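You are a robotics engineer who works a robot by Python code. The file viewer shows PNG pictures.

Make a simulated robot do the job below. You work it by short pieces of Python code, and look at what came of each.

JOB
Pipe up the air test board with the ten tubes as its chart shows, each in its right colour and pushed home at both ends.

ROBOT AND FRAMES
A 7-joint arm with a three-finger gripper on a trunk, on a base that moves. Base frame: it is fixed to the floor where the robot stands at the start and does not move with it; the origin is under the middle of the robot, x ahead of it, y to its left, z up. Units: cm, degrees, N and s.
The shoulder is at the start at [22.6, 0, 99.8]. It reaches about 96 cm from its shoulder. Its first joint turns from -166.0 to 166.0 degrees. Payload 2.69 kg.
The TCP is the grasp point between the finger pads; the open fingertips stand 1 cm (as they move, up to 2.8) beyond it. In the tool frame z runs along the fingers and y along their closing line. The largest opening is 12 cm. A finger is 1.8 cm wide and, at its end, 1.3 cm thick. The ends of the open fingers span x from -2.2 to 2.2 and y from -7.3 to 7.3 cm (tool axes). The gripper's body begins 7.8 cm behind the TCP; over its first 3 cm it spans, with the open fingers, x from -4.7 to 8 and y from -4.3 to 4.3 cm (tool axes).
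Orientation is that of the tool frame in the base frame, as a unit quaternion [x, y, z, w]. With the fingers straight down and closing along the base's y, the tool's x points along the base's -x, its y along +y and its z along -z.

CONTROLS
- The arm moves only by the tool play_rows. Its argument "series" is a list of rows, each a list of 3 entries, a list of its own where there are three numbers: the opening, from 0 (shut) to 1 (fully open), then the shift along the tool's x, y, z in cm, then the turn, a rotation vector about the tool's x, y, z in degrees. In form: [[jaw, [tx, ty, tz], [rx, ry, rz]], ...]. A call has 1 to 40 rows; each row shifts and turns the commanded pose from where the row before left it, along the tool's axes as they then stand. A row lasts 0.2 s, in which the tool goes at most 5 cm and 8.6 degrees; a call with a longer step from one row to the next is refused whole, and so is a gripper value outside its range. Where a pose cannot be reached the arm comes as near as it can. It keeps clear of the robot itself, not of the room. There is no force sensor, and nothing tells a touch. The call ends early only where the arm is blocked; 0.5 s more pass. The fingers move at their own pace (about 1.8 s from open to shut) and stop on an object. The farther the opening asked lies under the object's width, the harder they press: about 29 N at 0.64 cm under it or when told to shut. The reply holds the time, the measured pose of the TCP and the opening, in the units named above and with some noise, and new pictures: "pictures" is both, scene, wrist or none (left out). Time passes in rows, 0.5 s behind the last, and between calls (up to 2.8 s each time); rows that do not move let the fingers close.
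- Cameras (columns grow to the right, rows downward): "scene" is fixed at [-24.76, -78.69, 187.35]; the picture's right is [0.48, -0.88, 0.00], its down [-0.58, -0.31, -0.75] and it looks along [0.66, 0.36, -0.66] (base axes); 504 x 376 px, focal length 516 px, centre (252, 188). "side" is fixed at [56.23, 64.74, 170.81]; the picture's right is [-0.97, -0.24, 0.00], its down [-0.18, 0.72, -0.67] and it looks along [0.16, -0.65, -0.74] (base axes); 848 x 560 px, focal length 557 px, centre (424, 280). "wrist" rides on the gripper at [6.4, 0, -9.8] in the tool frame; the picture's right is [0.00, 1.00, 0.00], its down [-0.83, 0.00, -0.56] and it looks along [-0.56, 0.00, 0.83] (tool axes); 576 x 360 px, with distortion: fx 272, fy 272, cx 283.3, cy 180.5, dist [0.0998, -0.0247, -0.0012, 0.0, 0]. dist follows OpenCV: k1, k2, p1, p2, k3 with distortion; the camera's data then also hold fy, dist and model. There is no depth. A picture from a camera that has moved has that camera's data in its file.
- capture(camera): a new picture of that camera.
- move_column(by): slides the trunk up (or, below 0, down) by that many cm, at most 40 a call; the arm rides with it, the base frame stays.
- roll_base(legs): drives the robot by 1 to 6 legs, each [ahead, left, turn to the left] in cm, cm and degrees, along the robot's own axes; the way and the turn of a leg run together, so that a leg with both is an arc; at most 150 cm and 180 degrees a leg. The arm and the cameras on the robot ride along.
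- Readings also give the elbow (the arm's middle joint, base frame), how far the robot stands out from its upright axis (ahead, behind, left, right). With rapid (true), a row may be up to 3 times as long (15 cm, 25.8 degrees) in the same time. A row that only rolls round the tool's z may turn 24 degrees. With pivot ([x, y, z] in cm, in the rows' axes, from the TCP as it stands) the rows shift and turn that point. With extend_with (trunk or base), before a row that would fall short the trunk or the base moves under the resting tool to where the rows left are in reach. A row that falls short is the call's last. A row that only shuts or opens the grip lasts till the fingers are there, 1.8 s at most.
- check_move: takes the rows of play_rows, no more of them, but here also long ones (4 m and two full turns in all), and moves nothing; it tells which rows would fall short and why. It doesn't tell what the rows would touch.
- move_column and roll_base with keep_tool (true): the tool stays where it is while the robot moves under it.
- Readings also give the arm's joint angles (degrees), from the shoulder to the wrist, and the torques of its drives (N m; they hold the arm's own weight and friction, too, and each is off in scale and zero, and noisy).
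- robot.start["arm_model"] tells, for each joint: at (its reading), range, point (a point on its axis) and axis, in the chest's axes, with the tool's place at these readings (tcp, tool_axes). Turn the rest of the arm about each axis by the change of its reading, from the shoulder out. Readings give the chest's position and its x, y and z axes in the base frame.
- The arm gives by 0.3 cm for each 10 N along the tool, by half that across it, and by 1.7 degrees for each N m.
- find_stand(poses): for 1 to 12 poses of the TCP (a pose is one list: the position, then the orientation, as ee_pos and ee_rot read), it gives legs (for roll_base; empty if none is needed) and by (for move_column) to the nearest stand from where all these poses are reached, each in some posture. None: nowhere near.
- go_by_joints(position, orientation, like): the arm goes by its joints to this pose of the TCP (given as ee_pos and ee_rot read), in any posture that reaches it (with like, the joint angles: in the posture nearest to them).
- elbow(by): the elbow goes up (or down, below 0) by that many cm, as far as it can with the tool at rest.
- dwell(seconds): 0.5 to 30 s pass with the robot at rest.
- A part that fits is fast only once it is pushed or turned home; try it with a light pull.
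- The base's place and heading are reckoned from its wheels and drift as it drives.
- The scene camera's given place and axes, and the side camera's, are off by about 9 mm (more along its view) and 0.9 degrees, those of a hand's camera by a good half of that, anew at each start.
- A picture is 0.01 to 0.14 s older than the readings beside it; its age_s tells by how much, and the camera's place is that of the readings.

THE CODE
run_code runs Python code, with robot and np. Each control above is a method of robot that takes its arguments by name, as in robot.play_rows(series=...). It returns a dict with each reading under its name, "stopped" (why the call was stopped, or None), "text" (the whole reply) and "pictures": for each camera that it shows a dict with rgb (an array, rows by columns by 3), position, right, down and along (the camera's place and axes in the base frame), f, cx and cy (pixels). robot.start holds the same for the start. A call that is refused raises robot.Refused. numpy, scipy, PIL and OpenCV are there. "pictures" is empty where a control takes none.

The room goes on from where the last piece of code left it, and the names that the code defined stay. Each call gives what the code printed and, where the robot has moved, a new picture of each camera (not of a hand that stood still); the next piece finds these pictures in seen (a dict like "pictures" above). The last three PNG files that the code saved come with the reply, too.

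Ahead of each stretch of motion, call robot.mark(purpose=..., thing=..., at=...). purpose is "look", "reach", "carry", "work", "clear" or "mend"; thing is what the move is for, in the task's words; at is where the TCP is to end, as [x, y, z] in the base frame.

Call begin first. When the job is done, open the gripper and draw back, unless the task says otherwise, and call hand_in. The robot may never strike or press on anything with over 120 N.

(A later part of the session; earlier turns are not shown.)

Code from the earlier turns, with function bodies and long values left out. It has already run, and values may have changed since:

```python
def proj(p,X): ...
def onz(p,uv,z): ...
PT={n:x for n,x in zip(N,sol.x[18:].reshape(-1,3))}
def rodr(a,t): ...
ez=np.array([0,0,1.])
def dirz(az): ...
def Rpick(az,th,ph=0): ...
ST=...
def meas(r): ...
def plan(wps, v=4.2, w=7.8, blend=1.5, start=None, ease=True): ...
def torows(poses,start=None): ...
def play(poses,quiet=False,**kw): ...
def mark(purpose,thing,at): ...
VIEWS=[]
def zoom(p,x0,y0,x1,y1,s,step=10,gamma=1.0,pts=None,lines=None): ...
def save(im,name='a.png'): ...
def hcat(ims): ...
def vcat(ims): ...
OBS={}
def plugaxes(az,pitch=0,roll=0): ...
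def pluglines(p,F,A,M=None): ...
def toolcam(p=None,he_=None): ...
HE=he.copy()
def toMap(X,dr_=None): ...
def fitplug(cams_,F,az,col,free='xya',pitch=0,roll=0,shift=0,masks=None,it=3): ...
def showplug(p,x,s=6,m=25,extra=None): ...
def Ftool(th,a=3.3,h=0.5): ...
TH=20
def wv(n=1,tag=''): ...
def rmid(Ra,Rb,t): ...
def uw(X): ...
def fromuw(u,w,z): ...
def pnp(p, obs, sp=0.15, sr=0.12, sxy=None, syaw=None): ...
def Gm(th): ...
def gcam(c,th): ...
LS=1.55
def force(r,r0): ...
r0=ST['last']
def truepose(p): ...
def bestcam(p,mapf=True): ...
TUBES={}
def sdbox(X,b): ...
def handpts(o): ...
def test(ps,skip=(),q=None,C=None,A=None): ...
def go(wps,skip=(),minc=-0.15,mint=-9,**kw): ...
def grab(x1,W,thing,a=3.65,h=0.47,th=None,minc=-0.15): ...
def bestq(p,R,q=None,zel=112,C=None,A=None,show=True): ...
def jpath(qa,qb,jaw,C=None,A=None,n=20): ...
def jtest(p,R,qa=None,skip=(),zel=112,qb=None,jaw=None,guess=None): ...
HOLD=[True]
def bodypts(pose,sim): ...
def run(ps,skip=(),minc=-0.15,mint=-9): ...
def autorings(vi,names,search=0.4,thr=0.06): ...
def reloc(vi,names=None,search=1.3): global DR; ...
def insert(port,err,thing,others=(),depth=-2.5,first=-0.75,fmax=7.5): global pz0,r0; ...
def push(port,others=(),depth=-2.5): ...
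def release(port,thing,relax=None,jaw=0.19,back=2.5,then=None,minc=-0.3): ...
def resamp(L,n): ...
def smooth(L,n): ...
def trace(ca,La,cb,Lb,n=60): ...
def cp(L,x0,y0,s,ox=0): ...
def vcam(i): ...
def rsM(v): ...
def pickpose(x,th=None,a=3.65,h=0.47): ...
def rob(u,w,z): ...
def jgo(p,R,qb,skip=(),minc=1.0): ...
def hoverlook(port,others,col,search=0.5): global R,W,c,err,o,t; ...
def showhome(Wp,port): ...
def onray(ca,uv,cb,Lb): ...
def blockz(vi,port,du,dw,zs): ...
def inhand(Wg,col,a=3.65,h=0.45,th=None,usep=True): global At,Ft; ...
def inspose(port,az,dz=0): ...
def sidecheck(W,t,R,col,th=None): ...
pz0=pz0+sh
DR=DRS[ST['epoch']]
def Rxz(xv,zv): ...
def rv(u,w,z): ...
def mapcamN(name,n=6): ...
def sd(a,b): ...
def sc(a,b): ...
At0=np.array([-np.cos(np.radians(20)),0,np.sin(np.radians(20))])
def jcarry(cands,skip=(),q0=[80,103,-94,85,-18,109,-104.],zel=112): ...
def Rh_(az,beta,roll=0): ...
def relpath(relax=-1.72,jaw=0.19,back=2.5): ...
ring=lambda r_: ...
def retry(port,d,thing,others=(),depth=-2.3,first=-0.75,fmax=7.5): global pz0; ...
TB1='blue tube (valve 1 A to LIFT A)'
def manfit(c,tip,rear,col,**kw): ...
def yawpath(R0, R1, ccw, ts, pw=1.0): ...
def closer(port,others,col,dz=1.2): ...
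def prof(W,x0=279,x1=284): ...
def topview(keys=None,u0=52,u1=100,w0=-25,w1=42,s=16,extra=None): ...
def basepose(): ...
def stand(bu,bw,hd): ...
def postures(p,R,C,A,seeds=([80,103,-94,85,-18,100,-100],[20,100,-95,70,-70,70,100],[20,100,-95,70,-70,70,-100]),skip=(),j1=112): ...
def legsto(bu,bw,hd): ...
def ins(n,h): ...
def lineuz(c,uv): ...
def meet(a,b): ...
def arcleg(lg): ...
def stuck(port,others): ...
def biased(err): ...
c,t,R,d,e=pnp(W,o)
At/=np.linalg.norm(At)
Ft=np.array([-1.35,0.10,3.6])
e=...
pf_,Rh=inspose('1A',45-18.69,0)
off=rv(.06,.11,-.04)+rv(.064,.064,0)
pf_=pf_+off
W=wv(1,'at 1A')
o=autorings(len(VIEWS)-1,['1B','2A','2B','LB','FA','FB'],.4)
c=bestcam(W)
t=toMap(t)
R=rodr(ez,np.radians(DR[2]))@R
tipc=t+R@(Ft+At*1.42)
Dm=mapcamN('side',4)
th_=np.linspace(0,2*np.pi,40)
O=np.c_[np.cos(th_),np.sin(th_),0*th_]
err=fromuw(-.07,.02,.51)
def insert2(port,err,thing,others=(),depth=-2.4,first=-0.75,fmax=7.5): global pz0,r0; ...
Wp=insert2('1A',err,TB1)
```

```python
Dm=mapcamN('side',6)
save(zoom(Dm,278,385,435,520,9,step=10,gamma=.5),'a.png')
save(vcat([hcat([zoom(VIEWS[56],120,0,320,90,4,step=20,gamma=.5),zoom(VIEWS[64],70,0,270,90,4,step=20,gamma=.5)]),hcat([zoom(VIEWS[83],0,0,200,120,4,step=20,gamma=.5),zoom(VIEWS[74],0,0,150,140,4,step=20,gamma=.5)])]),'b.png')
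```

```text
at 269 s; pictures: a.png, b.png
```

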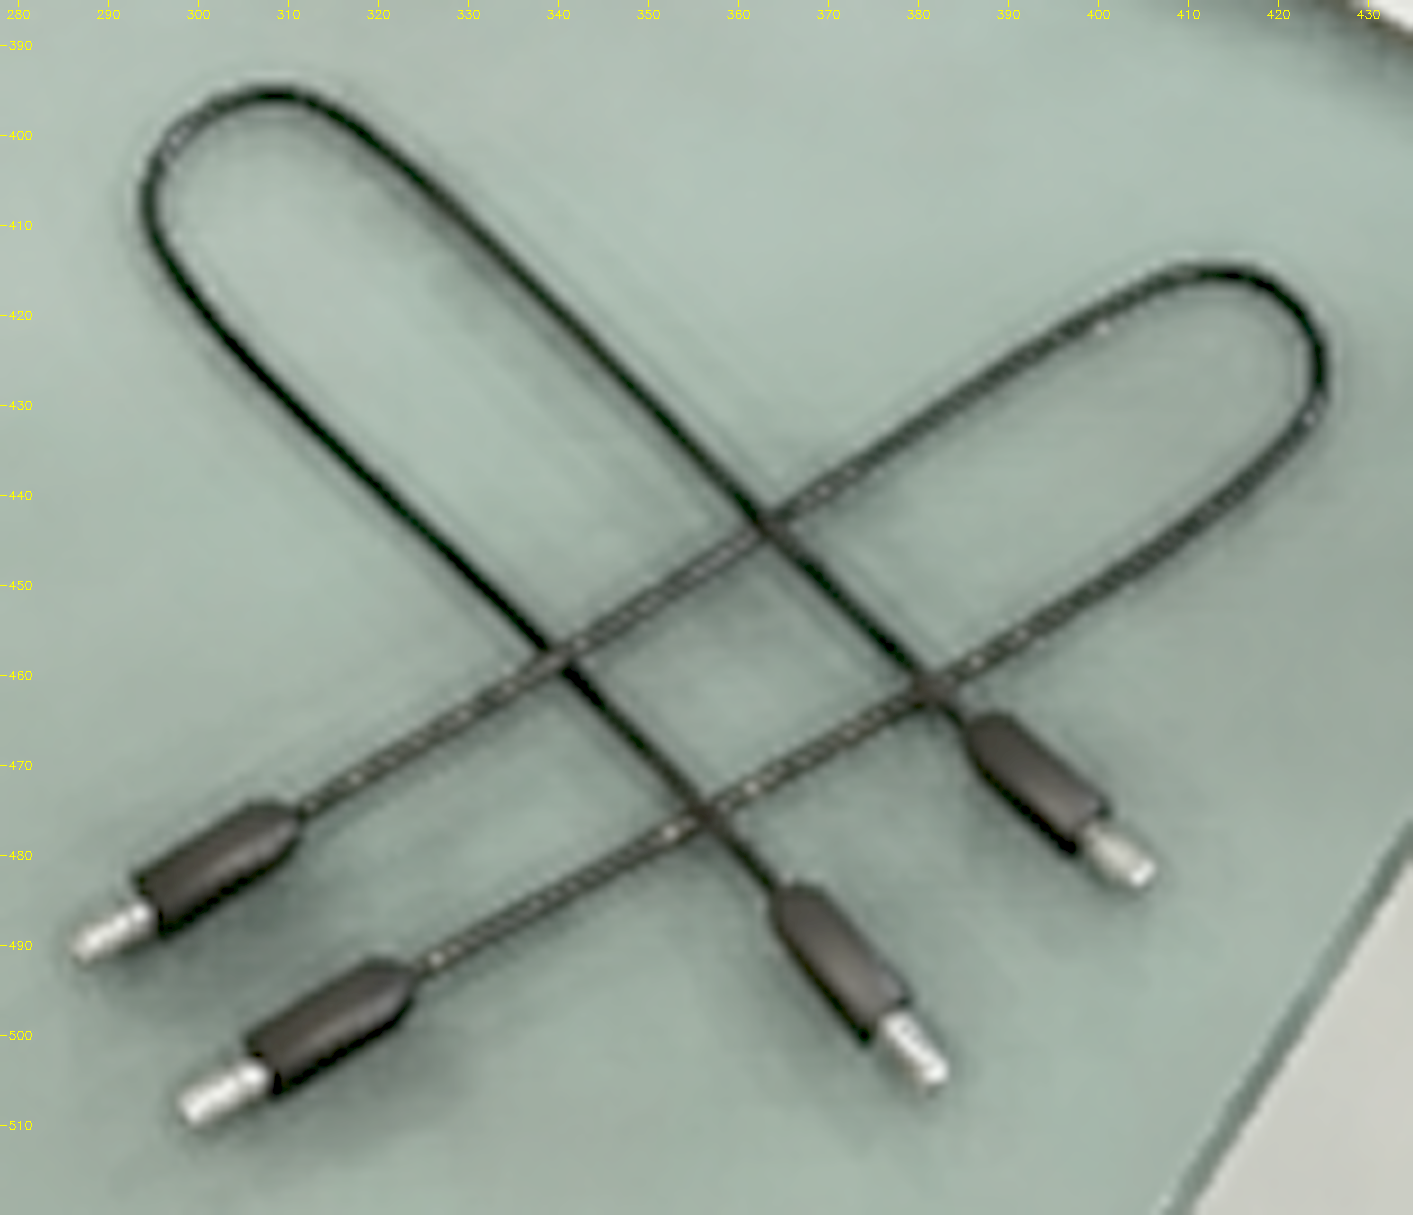

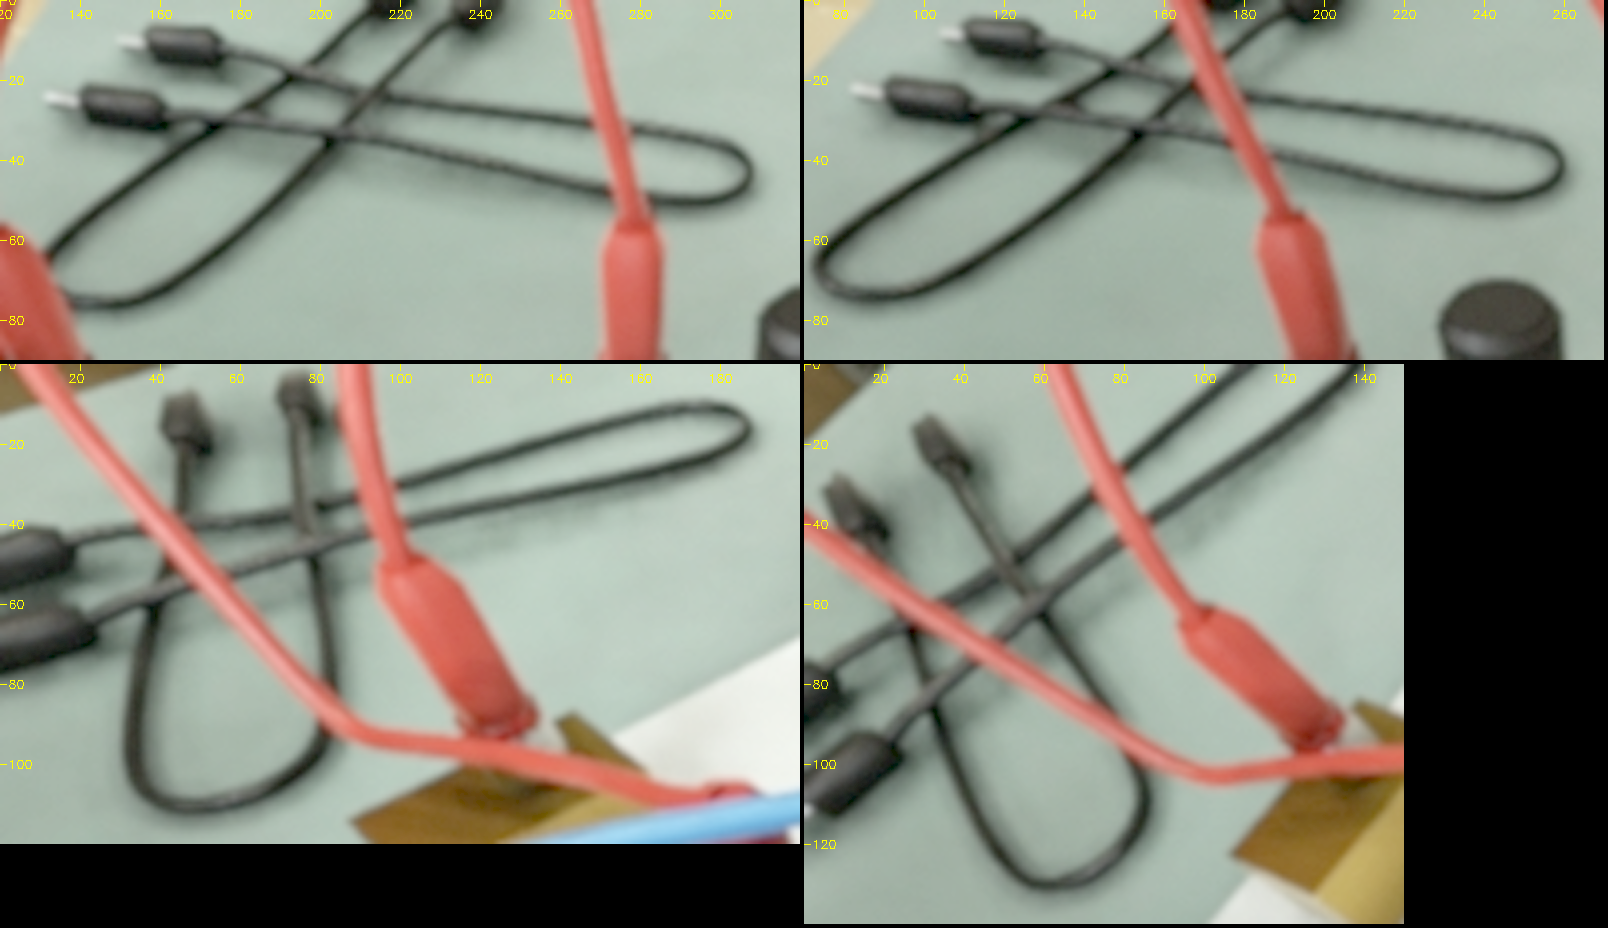

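```python
xk1R=manfit(Dm,(405.5,482.5),(385.5,465.5),'k'); xk1L=manfit(Dm,(382.5,505),(364,484),'k'); xk2F=manfit(Dm,(286,490.5),(311.5,476),'k'); xk2N=manfit(Dm,(298,509),(324,494),'k')
Sm=mapcamN('scene',3)
save(hcat([showplug(Dm,xk1R,12,12),zoom(Dm,360,220,520,340,6,step=10,gamma=.8)]),'a.png')
TUBES['k3']=resamp(np.array([[83.6,17.8,90.5],[81,17,94],[76,16.5,95],[70,16.5,94],[65.5,16.6,92],[66.2,14.5,90.5],[67,10,93],[66,5,94],[63.5,1.3,93],[62,-.2,90]]),45)
TUBES['b1']=resamp(np.array([[76.4,8,90.3],[70,12,90.3],[64,15.5,90.3],[59,17.5,90],[58,18.5,88],[60,19,86],[65,17,86],[69,14,87],[65.35,12.3,89.8]]),45)
HOLD[0]=False; pre,w0,bk=relpath(); R0=ST['R']; pp,Rp=pickpose(xk1R)
for zz in (106,110):
    nxt=[(w0[0]+bk*2.5+[0,0,2],R0),(w0[0]+bk*3+[0,0,12],rmid(R0,Rp,.15)),(rob(64,26,zz+2),rmid(R0,Rp,.6),.22),(rob(62,48,zz-3),rmid(R0,Rp,.95)),(pp+[0,0,7],Rp),(pp+[0,0,3],Rp)]
    ps=pre+plan([w0]+nxt,start=pre[-1],v=3.6,blend=1.5); sim,a,b=test(ps+[(pp,Rp,.22)],skip=['1A']); print([s[0].round(0).tolist() for s in sim[::5]])
    print(robot.check_move(series=torows(ps+[(pp,Rp,.22)]))['text'])
HOLD[0]=True
```

```text
fit [ 69.31  29.34  82.55 152.47   0.     0.  ] [56.25 50.   82.55] 0.37 len 4.43
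  fit [ 71.89  33.43  82.55 146.4    0.     0.  ] [57.38 54.7  82.55] 0.41 len 4.62
  fit [85.34 34.61 82.55 47.78  0.    0.  ] [69.75 60.14 82.55] 0.5 len 4.46
  fit [82.31 36.8  82.55 46.55  0.    0.  ] [66.17 61.24 82.55] 0.38 len 4.47
  sim: min elbow z 91.2, end elbow [ 65.38 -10.62 110.09], end q [ -8. 100. -89. 126. -61.  81. 101.], margins [ 66.   0.  55.  11. 103.  23.  71.], reach err 0.00
  clear(26 rows): ~b2 -0.1 tip@0; table 0.1 tip@25; ~b1 0.4 tip@0; v1 0.6 tip@1; 2B 0.6 knuckle@0
[[95.0, 70.0, -92.0, 131.0, -48.0, 59.0, -59.0], [96.0, 83.0, -77.0, 129.0, -37.0, 66.0, -49.0], [88.0, 120.0, -54.0, 135.0, -30.0, 61.0, -4.0], [34.0, 124.0, -57.0, 126.0, -40.0, 84.0, 62.0], [-5.0, 110.0, -73.0, 119.0, -47.0, 91.0, 97.0], [-8.0, 100.0, -89.0, 126.0, -61.0, 81.0, 101.0]]
every row is in reach
  sim: min elbow z 91.2, end elbow [ 65.53 -10.74 108.95], end q [ -8.  98. -88. 126. -62.  82. 102.], margins [ 66.   0.  55.  13. 102.  18.  70.], reach err 0.00
  clear(27 rows): ~b2 -0.1 tip@0; table 0.1 tip@26; ~b1 0.4 tip@0; v1 0.6 tip@1; 2B 0.6 knuckle@0
[[95.0, 70.0, -92.0, 131.0, -48.0, 59.0, -59.0], [96.0, 84.0, -76.0, 129.0, -37.0, 66.0, -48.0], [88.0, 121.0, -51.0, 132.0, -27.0, 64.0, -4.0], [33.0, 124.0, -53.0, 121.0, -39.0, 90.0, 62.0], [-6.0, 111.0, -69.0, 116.0, -45.0, 95.0, 98.0], [-8.0, 100.0, -84.0, 125.0, -58.0, 85.0, 102.0]]
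every row is in reach
at 269 s; pictures: scene, wrist, side, a.png
```

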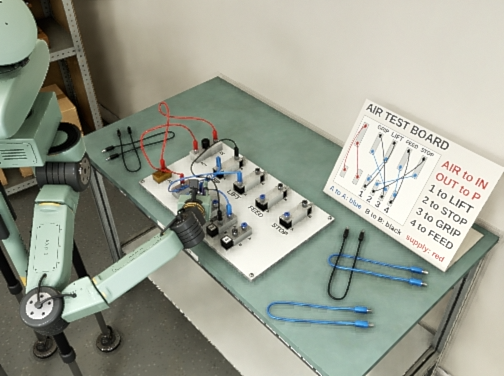

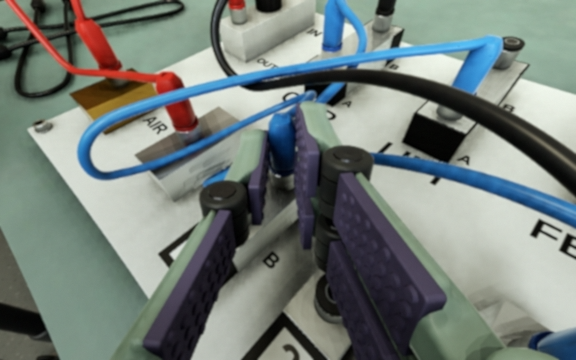

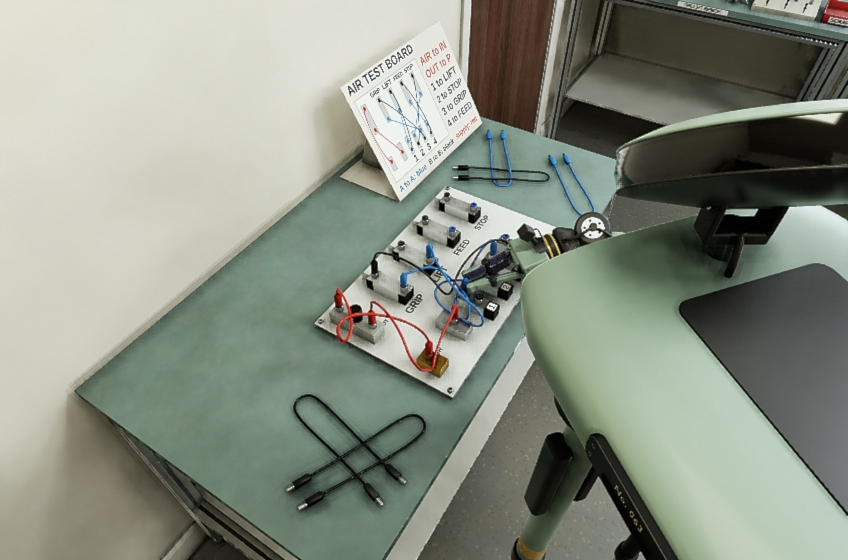

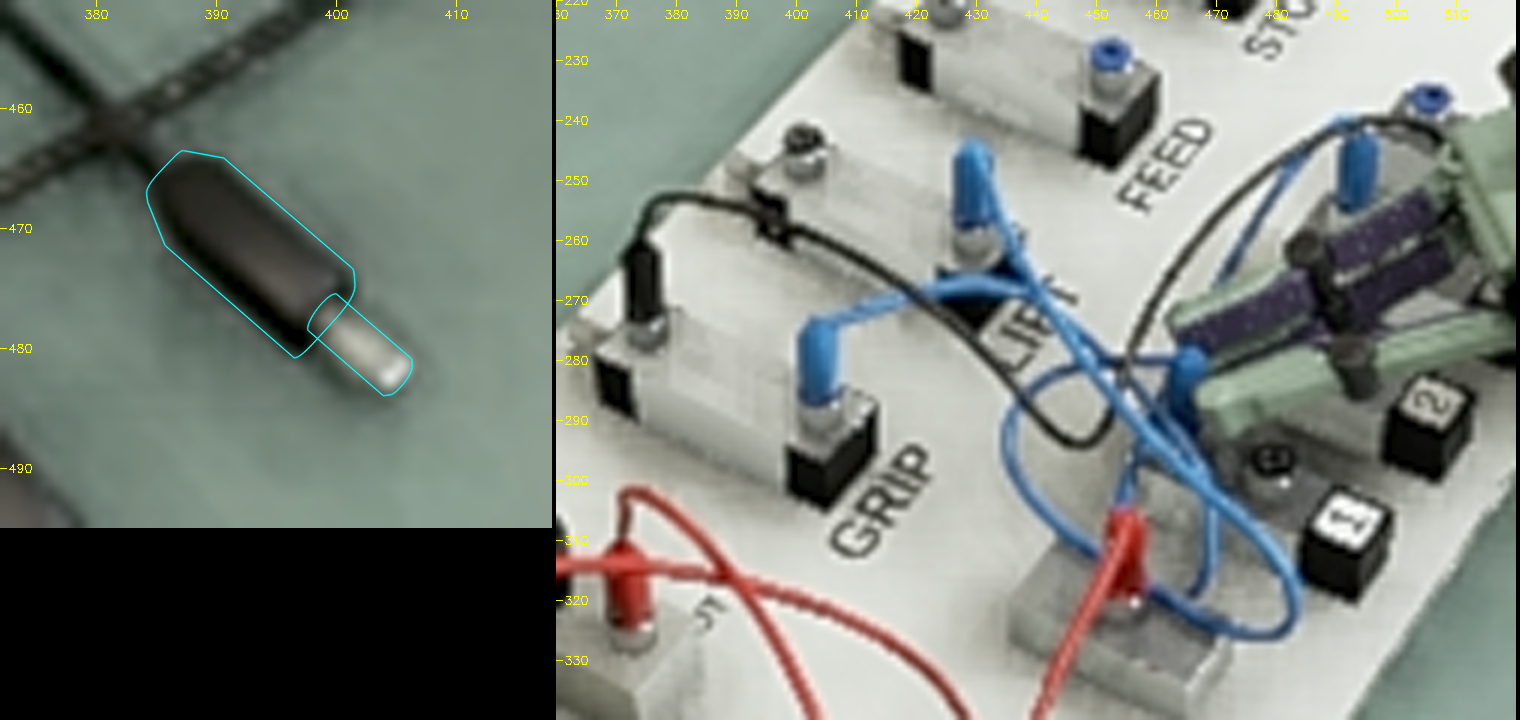

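```python
TK1='black tube (valve 1 B to LIFT B)'
sd_=rodr(ez,-np.radians(DR[2]))@dirz(xk1R[3]); zz=106
nxt=[(w0[0]+bk*2.5+[0,0,2],R0),(w0[0]+bk*3+[0,0,12],rmid(R0,Rp,.15)),(rob(64,26,zz+2),rmid(R0,Rp,.6),.22),(rob(61,48,zz-3),rmid(R0,Rp,.95)),(pp+sd_*1.2+[0,0,7],Rp),(pp+sd_*1.2+[0,0,3],Rp)]
r=release('1A',TB1,relax=-1.72,then=nxt)
Wh=wv(1,'hover k1R'); c=bestcam(Wh); Dm=mapcamN('side',2); x1,e,E=fitplug([c],xk1R[:3],xk1R[3],'k',shift=14); print(x1,e,x1-xk1R)
save(zoom(Wh,180,0,390,190,5,gamma=.6,step=20,lines=pluglines(c,x1[:3],plugaxes(*x1[3:]))),'a.png')
```

```text
relax to -1.72
  sim: min elbow z 91.2, end elbow [ 65.13 -10.41 111.65], end q [ -8. 103. -84. 127. -57.  82. 103.], margins [ 66.   0.  55.  11. 107.  23.  69.], reach err 0.00
  clear(25 rows): ~b2 -0.1 tip@0; ~b1 0.4 tip@0; v1 0.6 tip@1; 2B 0.6 knuckle@0; 2A 0.8 knuckle@1
t 275.4 pos [70.11 27.57 88.52] err [ 0.05 -0.02  0.1 ] rot err [ 0.22  0.04 -0.01] open 2.6 stopped None
  q [-8.3, 103.7, -84.1, 126.8, -56.0, 81.5, 102.8] elbow [65.18, -10.59, 112.38] chest z 103.18
  view 85 hover k1R cam-cmd [ 0.04 -0.    0.17] [0.   0.1  0.02]
[ 69.26  29.26  82.55 149.82   0.     0.  ] 0.8626741623008817 [-0.05 -0.08  0.   -2.66  0.    0.  ]
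at 275 s; pictures: scene, wrist, side, a.png
```

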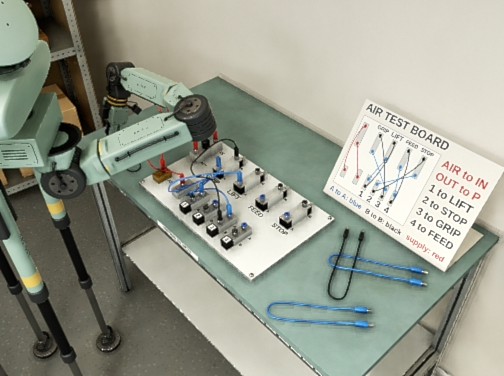

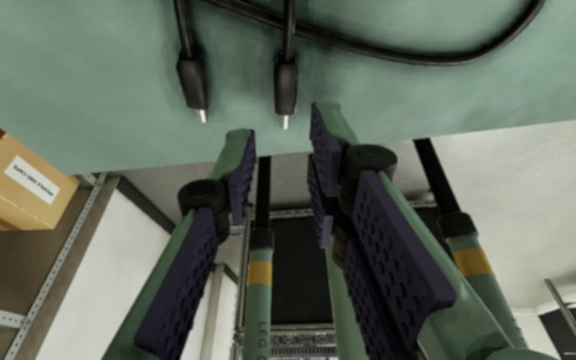

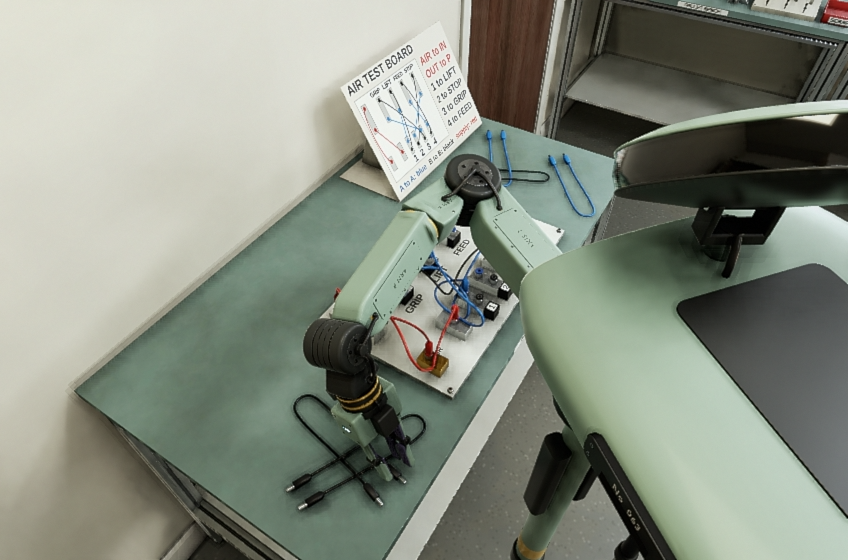

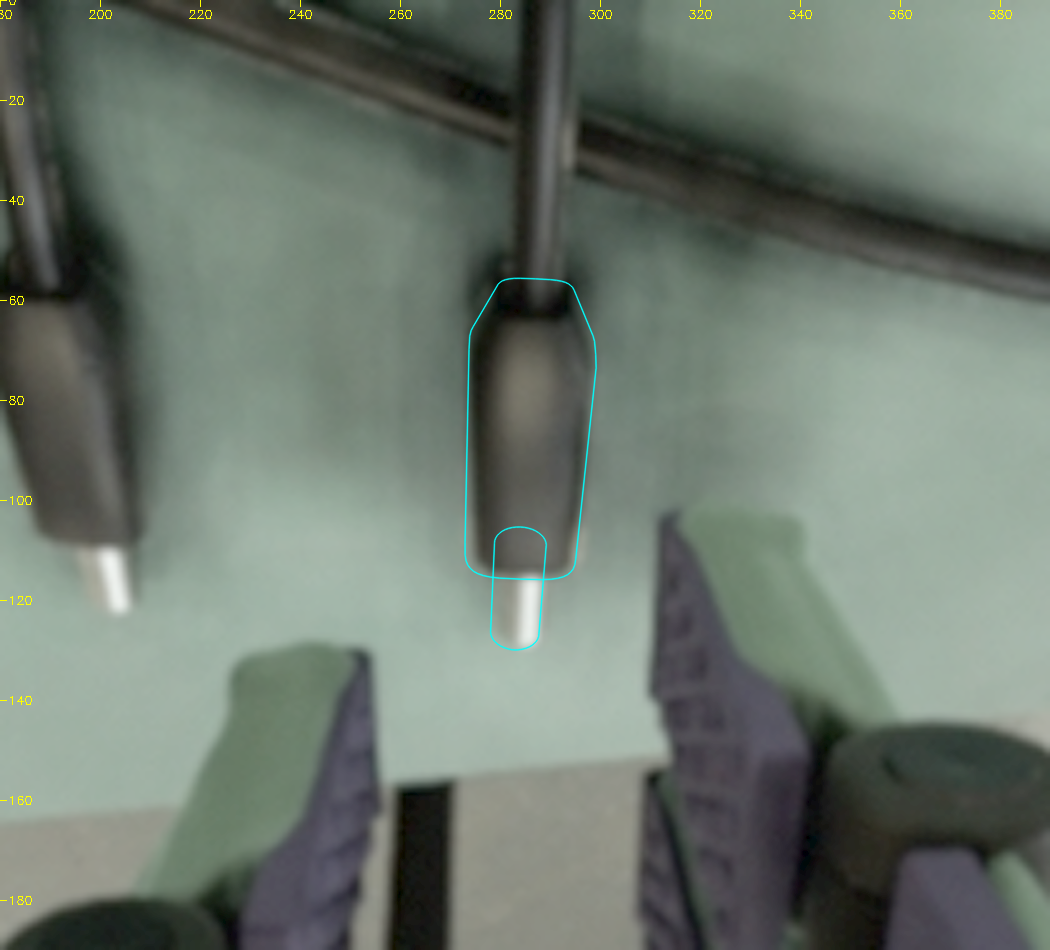

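```python
A_=plugaxes(*x1[3:])
for uv in [(300,31),(315,35),(335,42),(350,46)]: print([((onz(c,np.array(uv,float),z)-x1[:3])@A_).round(2).tolist() for z in (82.25,82.6)])
pp,Rp=pickpose(x1); H,nm=handpts(2.6); Y=(np.array([toMap(x) for x in (pp+H[:,:3]@Rp.T)[nm=='tip']])-x1[:3])@A_
print(np.unique(Y[(Y[:,2]<.4)&(Y[:,1]>0)][:,[0,2]].round(2),axis=0))
```

```text
[[-4.12, 0.52, -0.3], [-4.29, 0.49, 0.05]]
[[-3.98, 1.22, -0.3], [-4.15, 1.18, 0.05]]
[[-3.7, 2.21, -0.3], [-3.88, 2.13, 0.05]]
[[-3.54, 2.96, -0.3], [-3.72, 2.87, 0.05]]
[[-3.92  0.27]
 [-3.65 -0.47]
 [-3.09 -0.26]
 [-2.52 -0.06]
 [-1.96  0.15]]
at 275 s; pictures: none, as the robot has not moved
```

```python
t,R=truepose(Wh); pc=pp-(t-ST['p']); Rc=ST['R']@R.T@Rp; mark('reach',TK1,pc)
ps=plan([(pc+sd_*.8+[0,0,1.2],Rc),(pc+sd_*.7+[0,0,.03],Rc)],v=1.8,blend=.3); ps+=[(pc,Rc,.22),(pc,Rc,.22),(pc,Rc,0.0)]
r=run(ps,minc=-.3); Wg=wv(1,'held k1R')
def inhandk(Wg,col='k'):
    global Ft,At
    im=inhand(Wg,col,usep=False); At=At0.copy(); cw=gcam(toolcam(Wg,HE),TH); xa,e,E=fitplug([cw],Gm(TH)@Ftool(TH,3.65,.45),0,col,free='xy',shift=5)
    Ft=Gm(TH).T@xa[:3]+[-0.03,0,0.05]; print('  Ft',Ft); return showplug(cw,xa,7,15)
save(inhandk(Wg),'a.png')
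p0,R0=ST['p'],ST['R']
def Rhand(h,tilt): return rodr(ez,-np.radians(DR[2]))@Rpick(h+180-18.69,tilt)
wp1=[(p0+[0,0,4],R0),(rob(64,51,97),Rhand(25,20)),(rob(72,52,108),Rhand(80,28)),(rob(83,52,117),Rhand(135,42))]
ps=plan(wp1,v=2.6,blend=2); sim,a,b=test(ps)
wp2=[(rob(100,48,114),Rhand(165,50)),(rob(106,28,110),Rhand(160,45)),(rob(102,8,104),Rhand(130,25))]
ps2=plan(wp2,start=ps[-1],v=3,blend=2); sim2,a,b=test(ps2,q=sim[-1][0])
ph_,Rh=inspose('LB',73,2.2); wp3=[(rob(92,1,101),rmid(wp2[-1][1],Rh,.5)),(ph_+[0,0,4.5],Rh),(ph_,Rh)]
ps3=plan(wp3,start=ps2[-1],v=3,blend=2); sim3,a,b=test(ps3+[(ph_-[0,0,3.75],Rh,0)],q=sim2[-1][0],skip=['LB']); print({k:v for k,v in b.items() if (v[1] in('forearm','elbow','upper','wrist') and v[0]<10) or k=='chart'})
```

```text
sim: min elbow z 110.7, end elbow [ 65.05 -11.02 110.69], end q [ -8. 102. -89. 127. -60.  79. 103.], margins [156.  21.  58.  19. 104.  34.  68.], reach err 0.00
  clear(7 rows): table -0.0 tip@6; ~r1 5.6 forearm@6; ~r2 6.6 forearm@4; ~k3 10.4 elbow@4; board 12.4 knuckle@4
t 277.8 pos [70.92 26.89 85.44] err [-0.03  0.05  0.16] rot err [ 0.15  0.06 -0.34] open 1.31 stopped None
  q [-7.3, 102.2, -88.6, 127.0, -59.8, 78.6, 103.3] elbow [65.07, -11.18, 110.66] chest z 103.18
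  view 86 held k1R cam-cmd [ 0.09 -0.12  0.38] [ 0.08  0.17 -0.27]
  in hand [-1.39  0.24  3.58] 1.18 pitch free [-1.28  0.2   3.54] [ 10.   -12.47] 0.92
  Ft [-1.23  0.05  3.56]
  sim: min elbow z 111.3, end elbow [ 67.94   3.1  123.83], end q [-30. 124. -80.  84. -96. 115. -69.], margins [134.   0.  57.  20.  68.   0.  69.], reach err 8.92
  clear(23 rows): table 1.0 plug@0; ~r1 5.2 cam@1; ~r2 7.2 body@0; ~k3 11.0 elbow@0; ~b1 13.2 upper@0
  sim: min elbow z 111.9, end elbow [ 60.5  -14.24 112.39], end q [   1.  103.  -74.   59. -111.  101. -116.], margins [132.   0.  64.  57.  42.   0.  52.], reach err 4.44
  clear(22 rows): wall 6.9 plug@13; ~k3 11.0 elbow@18; ~b2 13.2 elbow@18; chart 13.7 plug@21; ~b1 14.1 upper@16
  sim: min elbow z 99.0, end elbow [ 44.55 -21.24  99.03], end q [ 30.  83. -86.  55. -29. 105. -97.], margins [134.  21.  61.  33.  56.   0.  55.], reach err 0.00
  clear(18 rows): c2 0.0 plug@17; FB 2.2 box@17; c3 2.7 box@17; board 2.8 plug@17; SB 3.1 box@17
{'4B': (7.5, 'forearm', 17), '3B': (7.7, 'elbow', 17), 'coil4': (7.8, 'elbow', 17), 'coil3': (8.1, 'elbow', 17), 'v4': (8.2, 'elbow', 17), '4A': (8.2, 'forearm', 17), '~k3': (8.2, 'elbow', 17), 'v3': (8.4, 'elbow', 17), '3A': (9.2, 'forearm', 17), 'chart': (10.3, 'body', 17)}
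at 278 s; pictures: scene, wrist, side, a.png
```

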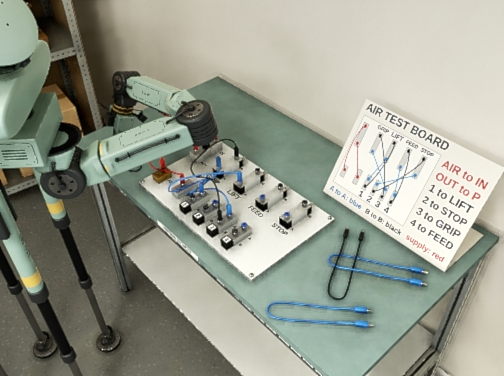

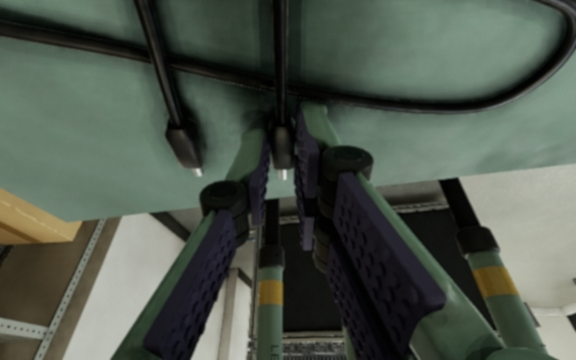

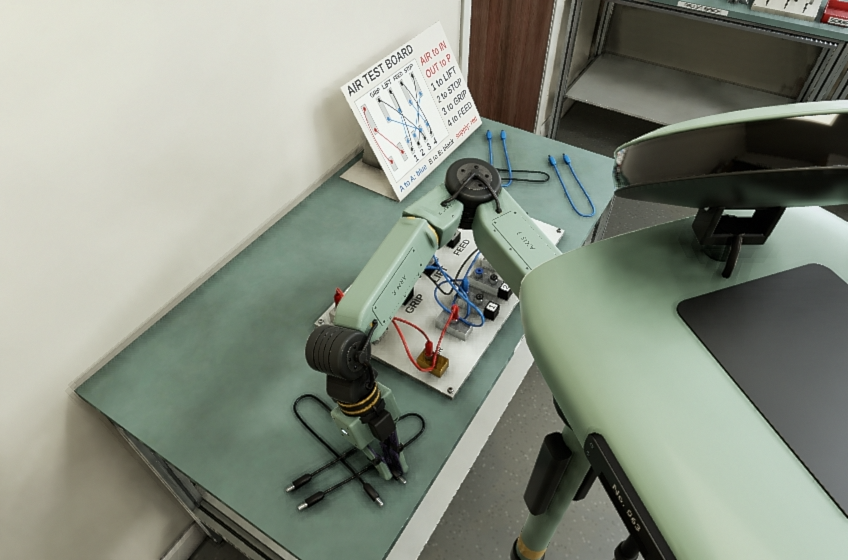

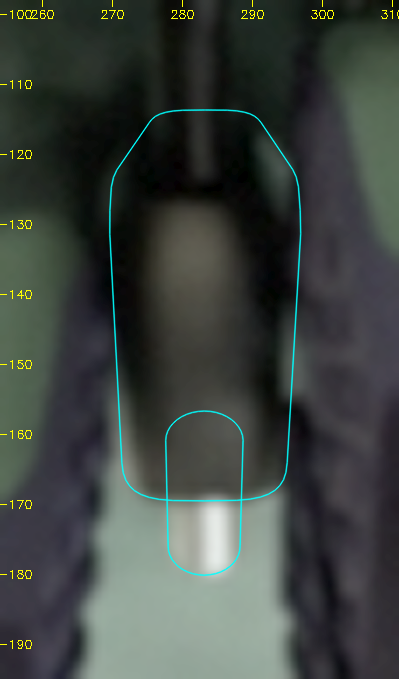

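```python
Ft=np.array([-1.2,0.02,3.55])
for W1 in [[(63,51,95,45,20),(67,52,103,115,30),(76,52,111,170,48),(86,52,116,190,58)],[(64,51,94,45,20),(70,52,101,115,32),(78,52,108,170,50),(86,52,115,190,60)]]:
    wp1=[(p0+[0,0,4],R0)]+[(rob(*x[:3]),Rhand(*x[3:])) for x in W1]
    ps=plan(wp1,v=2.6,w=8.2,blend=2); sim,a,b=test(ps); print([s[0].round(0).tolist() for s in sim[::6]])
wp2=[(rob(100,48,113),Rhand(185,55)),(rob(106,28,109),Rhand(170,48)),(rob(102,8,102),Rhand(140,28))]
ps2=plan(wp2,start=ps[-1],v=3,blend=2); sim2,a,b=test(ps2,q=sim[-1][0])
ph_,Rh=inspose('LB',73,2.2); wp3=[(rob(92,2,100),rmid(wp2[-1][1],Rh,.45)),(ph_+[0,0,4.5],Rh),(ph_,Rh)]
ps3=plan(wp3,start=ps2[-1],v=3,blend=2); sim3,a,b=test(ps3+[(ph_-[0,0,3.75],Rh,0)],q=sim2[-1][0],skip=['LB']); print({k:v for k,v in b.items() if (v[1] in('forearm','elbow','upper','wrist') and v[0]<10) or k=='chart'})
print(robot.check_move(series=torows(ps))['text'])
```

```text
sim: min elbow z 111.3, end elbow [ 65.63  -8.24 115.9 ], end q [ -12.  108.  -61.  112. -119.   94. -108.], margins [133.   0.  60.  20.  45.   0.  64.], reach err 1.14
  clear(30 rows): table 1.0 plug@0; ~r1 5.3 cam@1; ~r2 7.2 body@0; ~k3 11.0 elbow@0; ~b1 13.2 upper@0
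[[-7.0, 103.0, -87.0, 127.0, -59.0, 79.0, 103.0], [-19.0, 104.0, -81.0, 113.0, -55.0, 101.0, 68.0], [-29.0, 115.0, -84.0, 105.0, -57.0, 113.0, 20.0], [-29.0, 124.0, -81.0, 108.0, -72.0, 115.0, -30.0], [-17.0, 121.0, -68.0, 116.0, -101.0, 107.0, -79.0]]
  sim: min elbow z 111.3, end elbow [ 65.35  -8.73 115.57], end q [ -11.  108.  -63.  115. -122.   93. -106.], margins [131.   0.  59.  20.  42.   0.  66.], reach err 0.00
  clear(30 rows): table 1.0 plug@0; ~r1 5.3 cam@1; ~r2 7.2 body@0; ~k3 10.8 elbow@5; ~b1 13.2 upper@0
[[-7.0, 103.0, -87.0, 127.0, -59.0, 79.0, 103.0], [-19.0, 104.0, -82.0, 112.0, -56.0, 101.0, 67.0], [-30.0, 115.0, -87.0, 103.0, -60.0, 113.0, 18.0], [-32.0, 123.0, -87.0, 105.0, -75.0, 115.0, -31.0], [-18.0, 119.0, -73.0, 118.0, -105.0, 105.0, -76.0]]
  sim: min elbow z 109.5, end elbow [ 58.35 -16.35 109.54], end q [   6.   98.  -70.   68. -115.   98. -122.], margins [151.  17.  77.  34.  40.  17.  45.], reach err 0.00
  clear(21 rows): wall 6.6 plug@12; ~k3 8.8 elbow@18; ~b2 11.0 elbow@19; 3B 12.7 elbow@19; 3A 13.0 elbow@19
  sim: min elbow z 98.5, end elbow [ 44.63 -21.17  98.53], end q [ 30.  82. -85.  55. -30. 105. -96.], margins [134.  26.  62.  42.  52.   1.  50.], reach err 0.00
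  clear(18 rows): c2 0.0 plug@17; FB 2.2 box@17; c3 2.7 box@17; board 2.8 plug@17; SB 3.0 box@17
{'4B': (7.1, 'forearm', 17), 'coil4': (7.3, 'elbow', 17), '3B': (7.3, 'elbow', 17), 'v4': (7.7, 'elbow', 17), 'coil3': (7.7, 'elbow', 17), '4A': (7.8, 'forearm', 17), '~k3': (7.8, 'elbow', 17), 'v3': (7.9, 'elbow', 17), '3A': (8.9, 'forearm', 17), '~b2': (9.4, 'forearm', 17), 'chart': (10.3, 'body', 17)}
every row is in reach
at 278 s; pictures: scene, wrist, side
```

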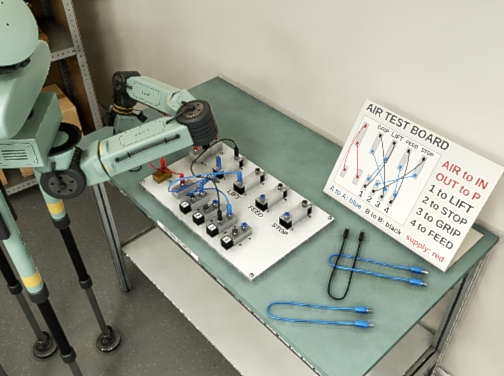

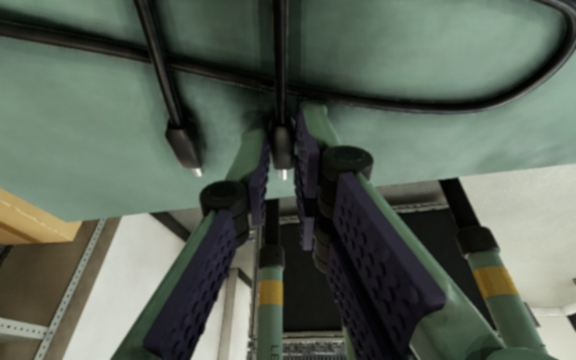

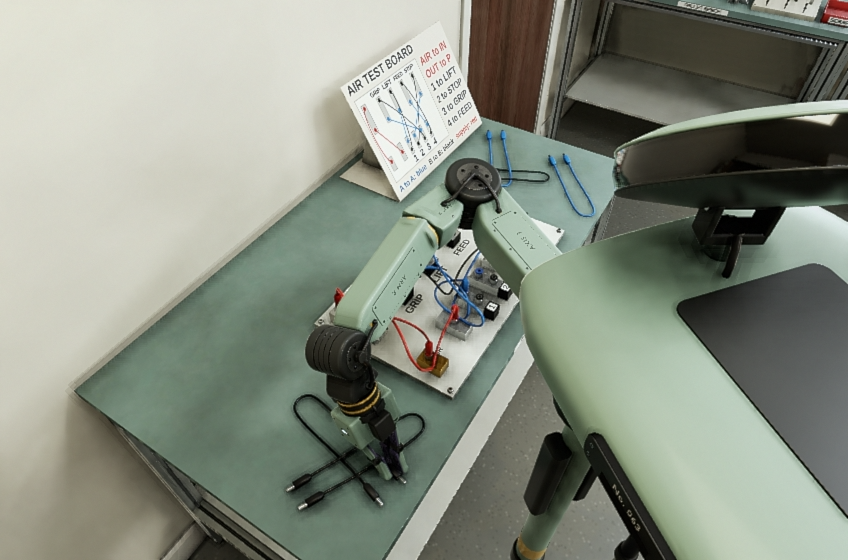

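```python
W1=[(64,51,93,45,20),(70,52,99,115,32),(78,52,107,170,50),(86,52,115,190,60)]
wp1=[(p0+[0,0,4],R0)]+[(rob(*x[:3]),Rhand(*x[3:])) for x in W1]
mark('carry',TK1,ph_); r=go(wp1,v=2.4,w=8.0,blend=2)
Dm=mapcamN('side',2); Sm=mapcamN('scene',2)
save(hcat([zoom(Dm,200,280,440,530,4,step=20,gamma=.7),zoom(Sm,80,20,220,190,5,step=20,gamma=.8)]),'a.png')
```

```text
sim: min elbow z 111.3, end elbow [ 65.43  -8.71 115.44], end q [ -11.  107.  -63.  115. -122.   93. -106.], margins [131.   1.  57.  20.  42.   1.  66.], reach err 0.00
  clear(32 rows): table 0.9 plug@0; ~r1 5.4 cam@1; ~r2 7.2 body@0; ~k3 10.6 elbow@5; ~b2 13.2 elbow@0
t 284.7 pos [ 97.48  19.84 115.18] err [-0.06 -0.1   0.18] rot err [-0.08 -0.12  0.01] open 1.31 stopped None
  q [-9.6, 109.5, -64.1, 115.0, -120.1, 91.0, -104.9] elbow [64.44, -8.94, 117.19] chest z 103.41
at 285 s; pictures: scene, wrist, side, a.png
```

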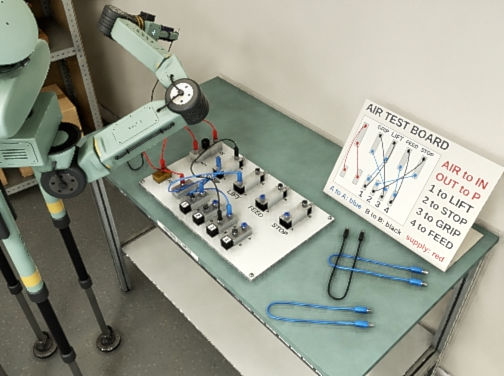

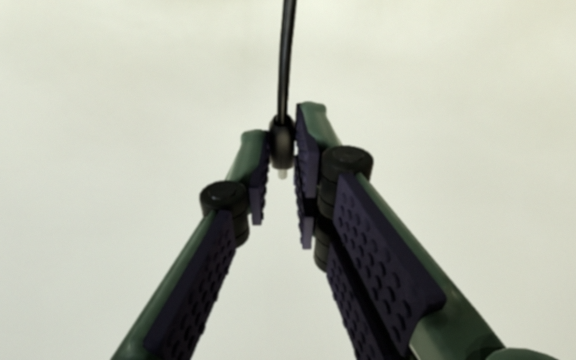

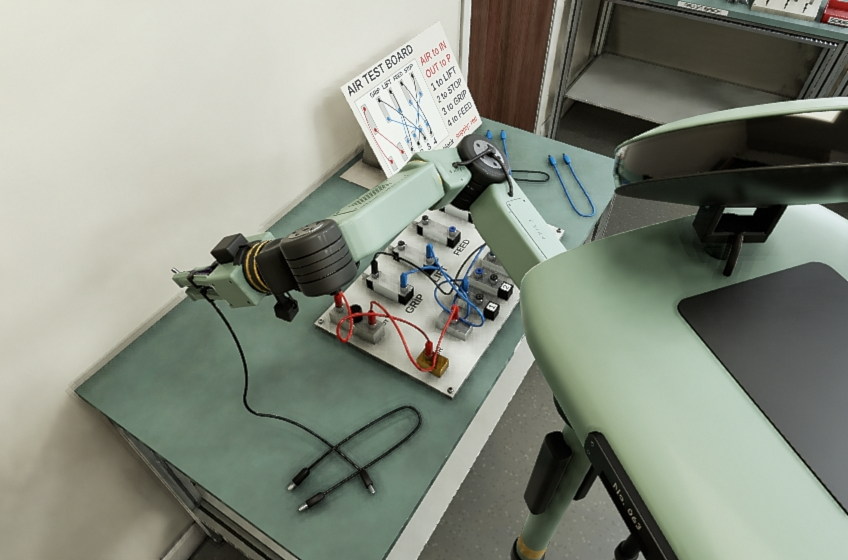

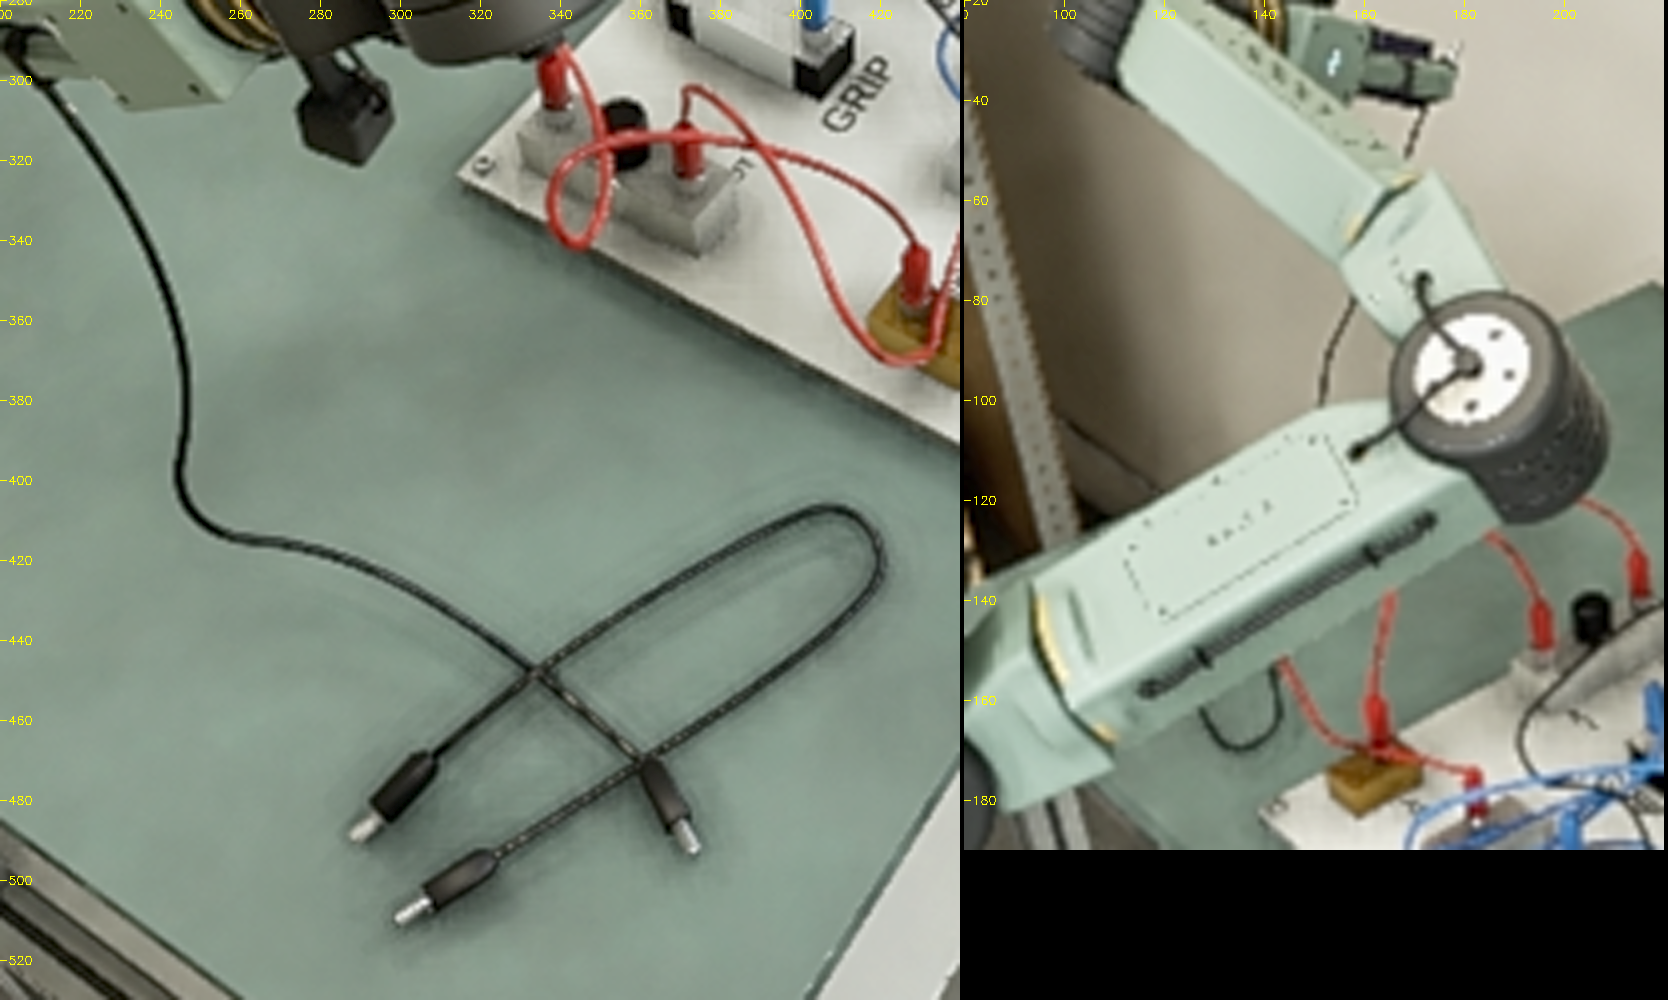

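```python
r=go([(rob(87,52,123),Rhand(190,66)),(rob(89,52,129),Rhand(190,70))],v=2.0,blend=2)
Dm=mapcamN('side',2)
save(zoom(Dm,130,230,440,530,4,step=20,gamma=.7),'a.png')
```

```text
sim: min elbow z 116.4, end elbow [ 67.33  -5.31 117.17], end q [ -18.  109.  -52.  100. -130.   95. -121.], margins [146.  14.  84.  33.  34.  20.  51.], reach err 0.00
  clear(9 rows): ~r1 14.6 cam@0; ~k3 15.8 elbow@0; ~b1 16.5 upper@0; ~r2 16.8 upper@8; P 17.9 upper@0
t 287.2 pos [100.48  18.83 129.15] err [ 0.12 -0.08  0.15] rot err [-0.01  0.2   0.03] open 1.31 stopped None
  q [-15.7, 112.5, -54.4, 99.9, -126.4, 92.1, -118.8] elbow [66.15, -5.55, 118.91] chest z 103.43
at 287 s; pictures: scene, wrist, side, a.png
```

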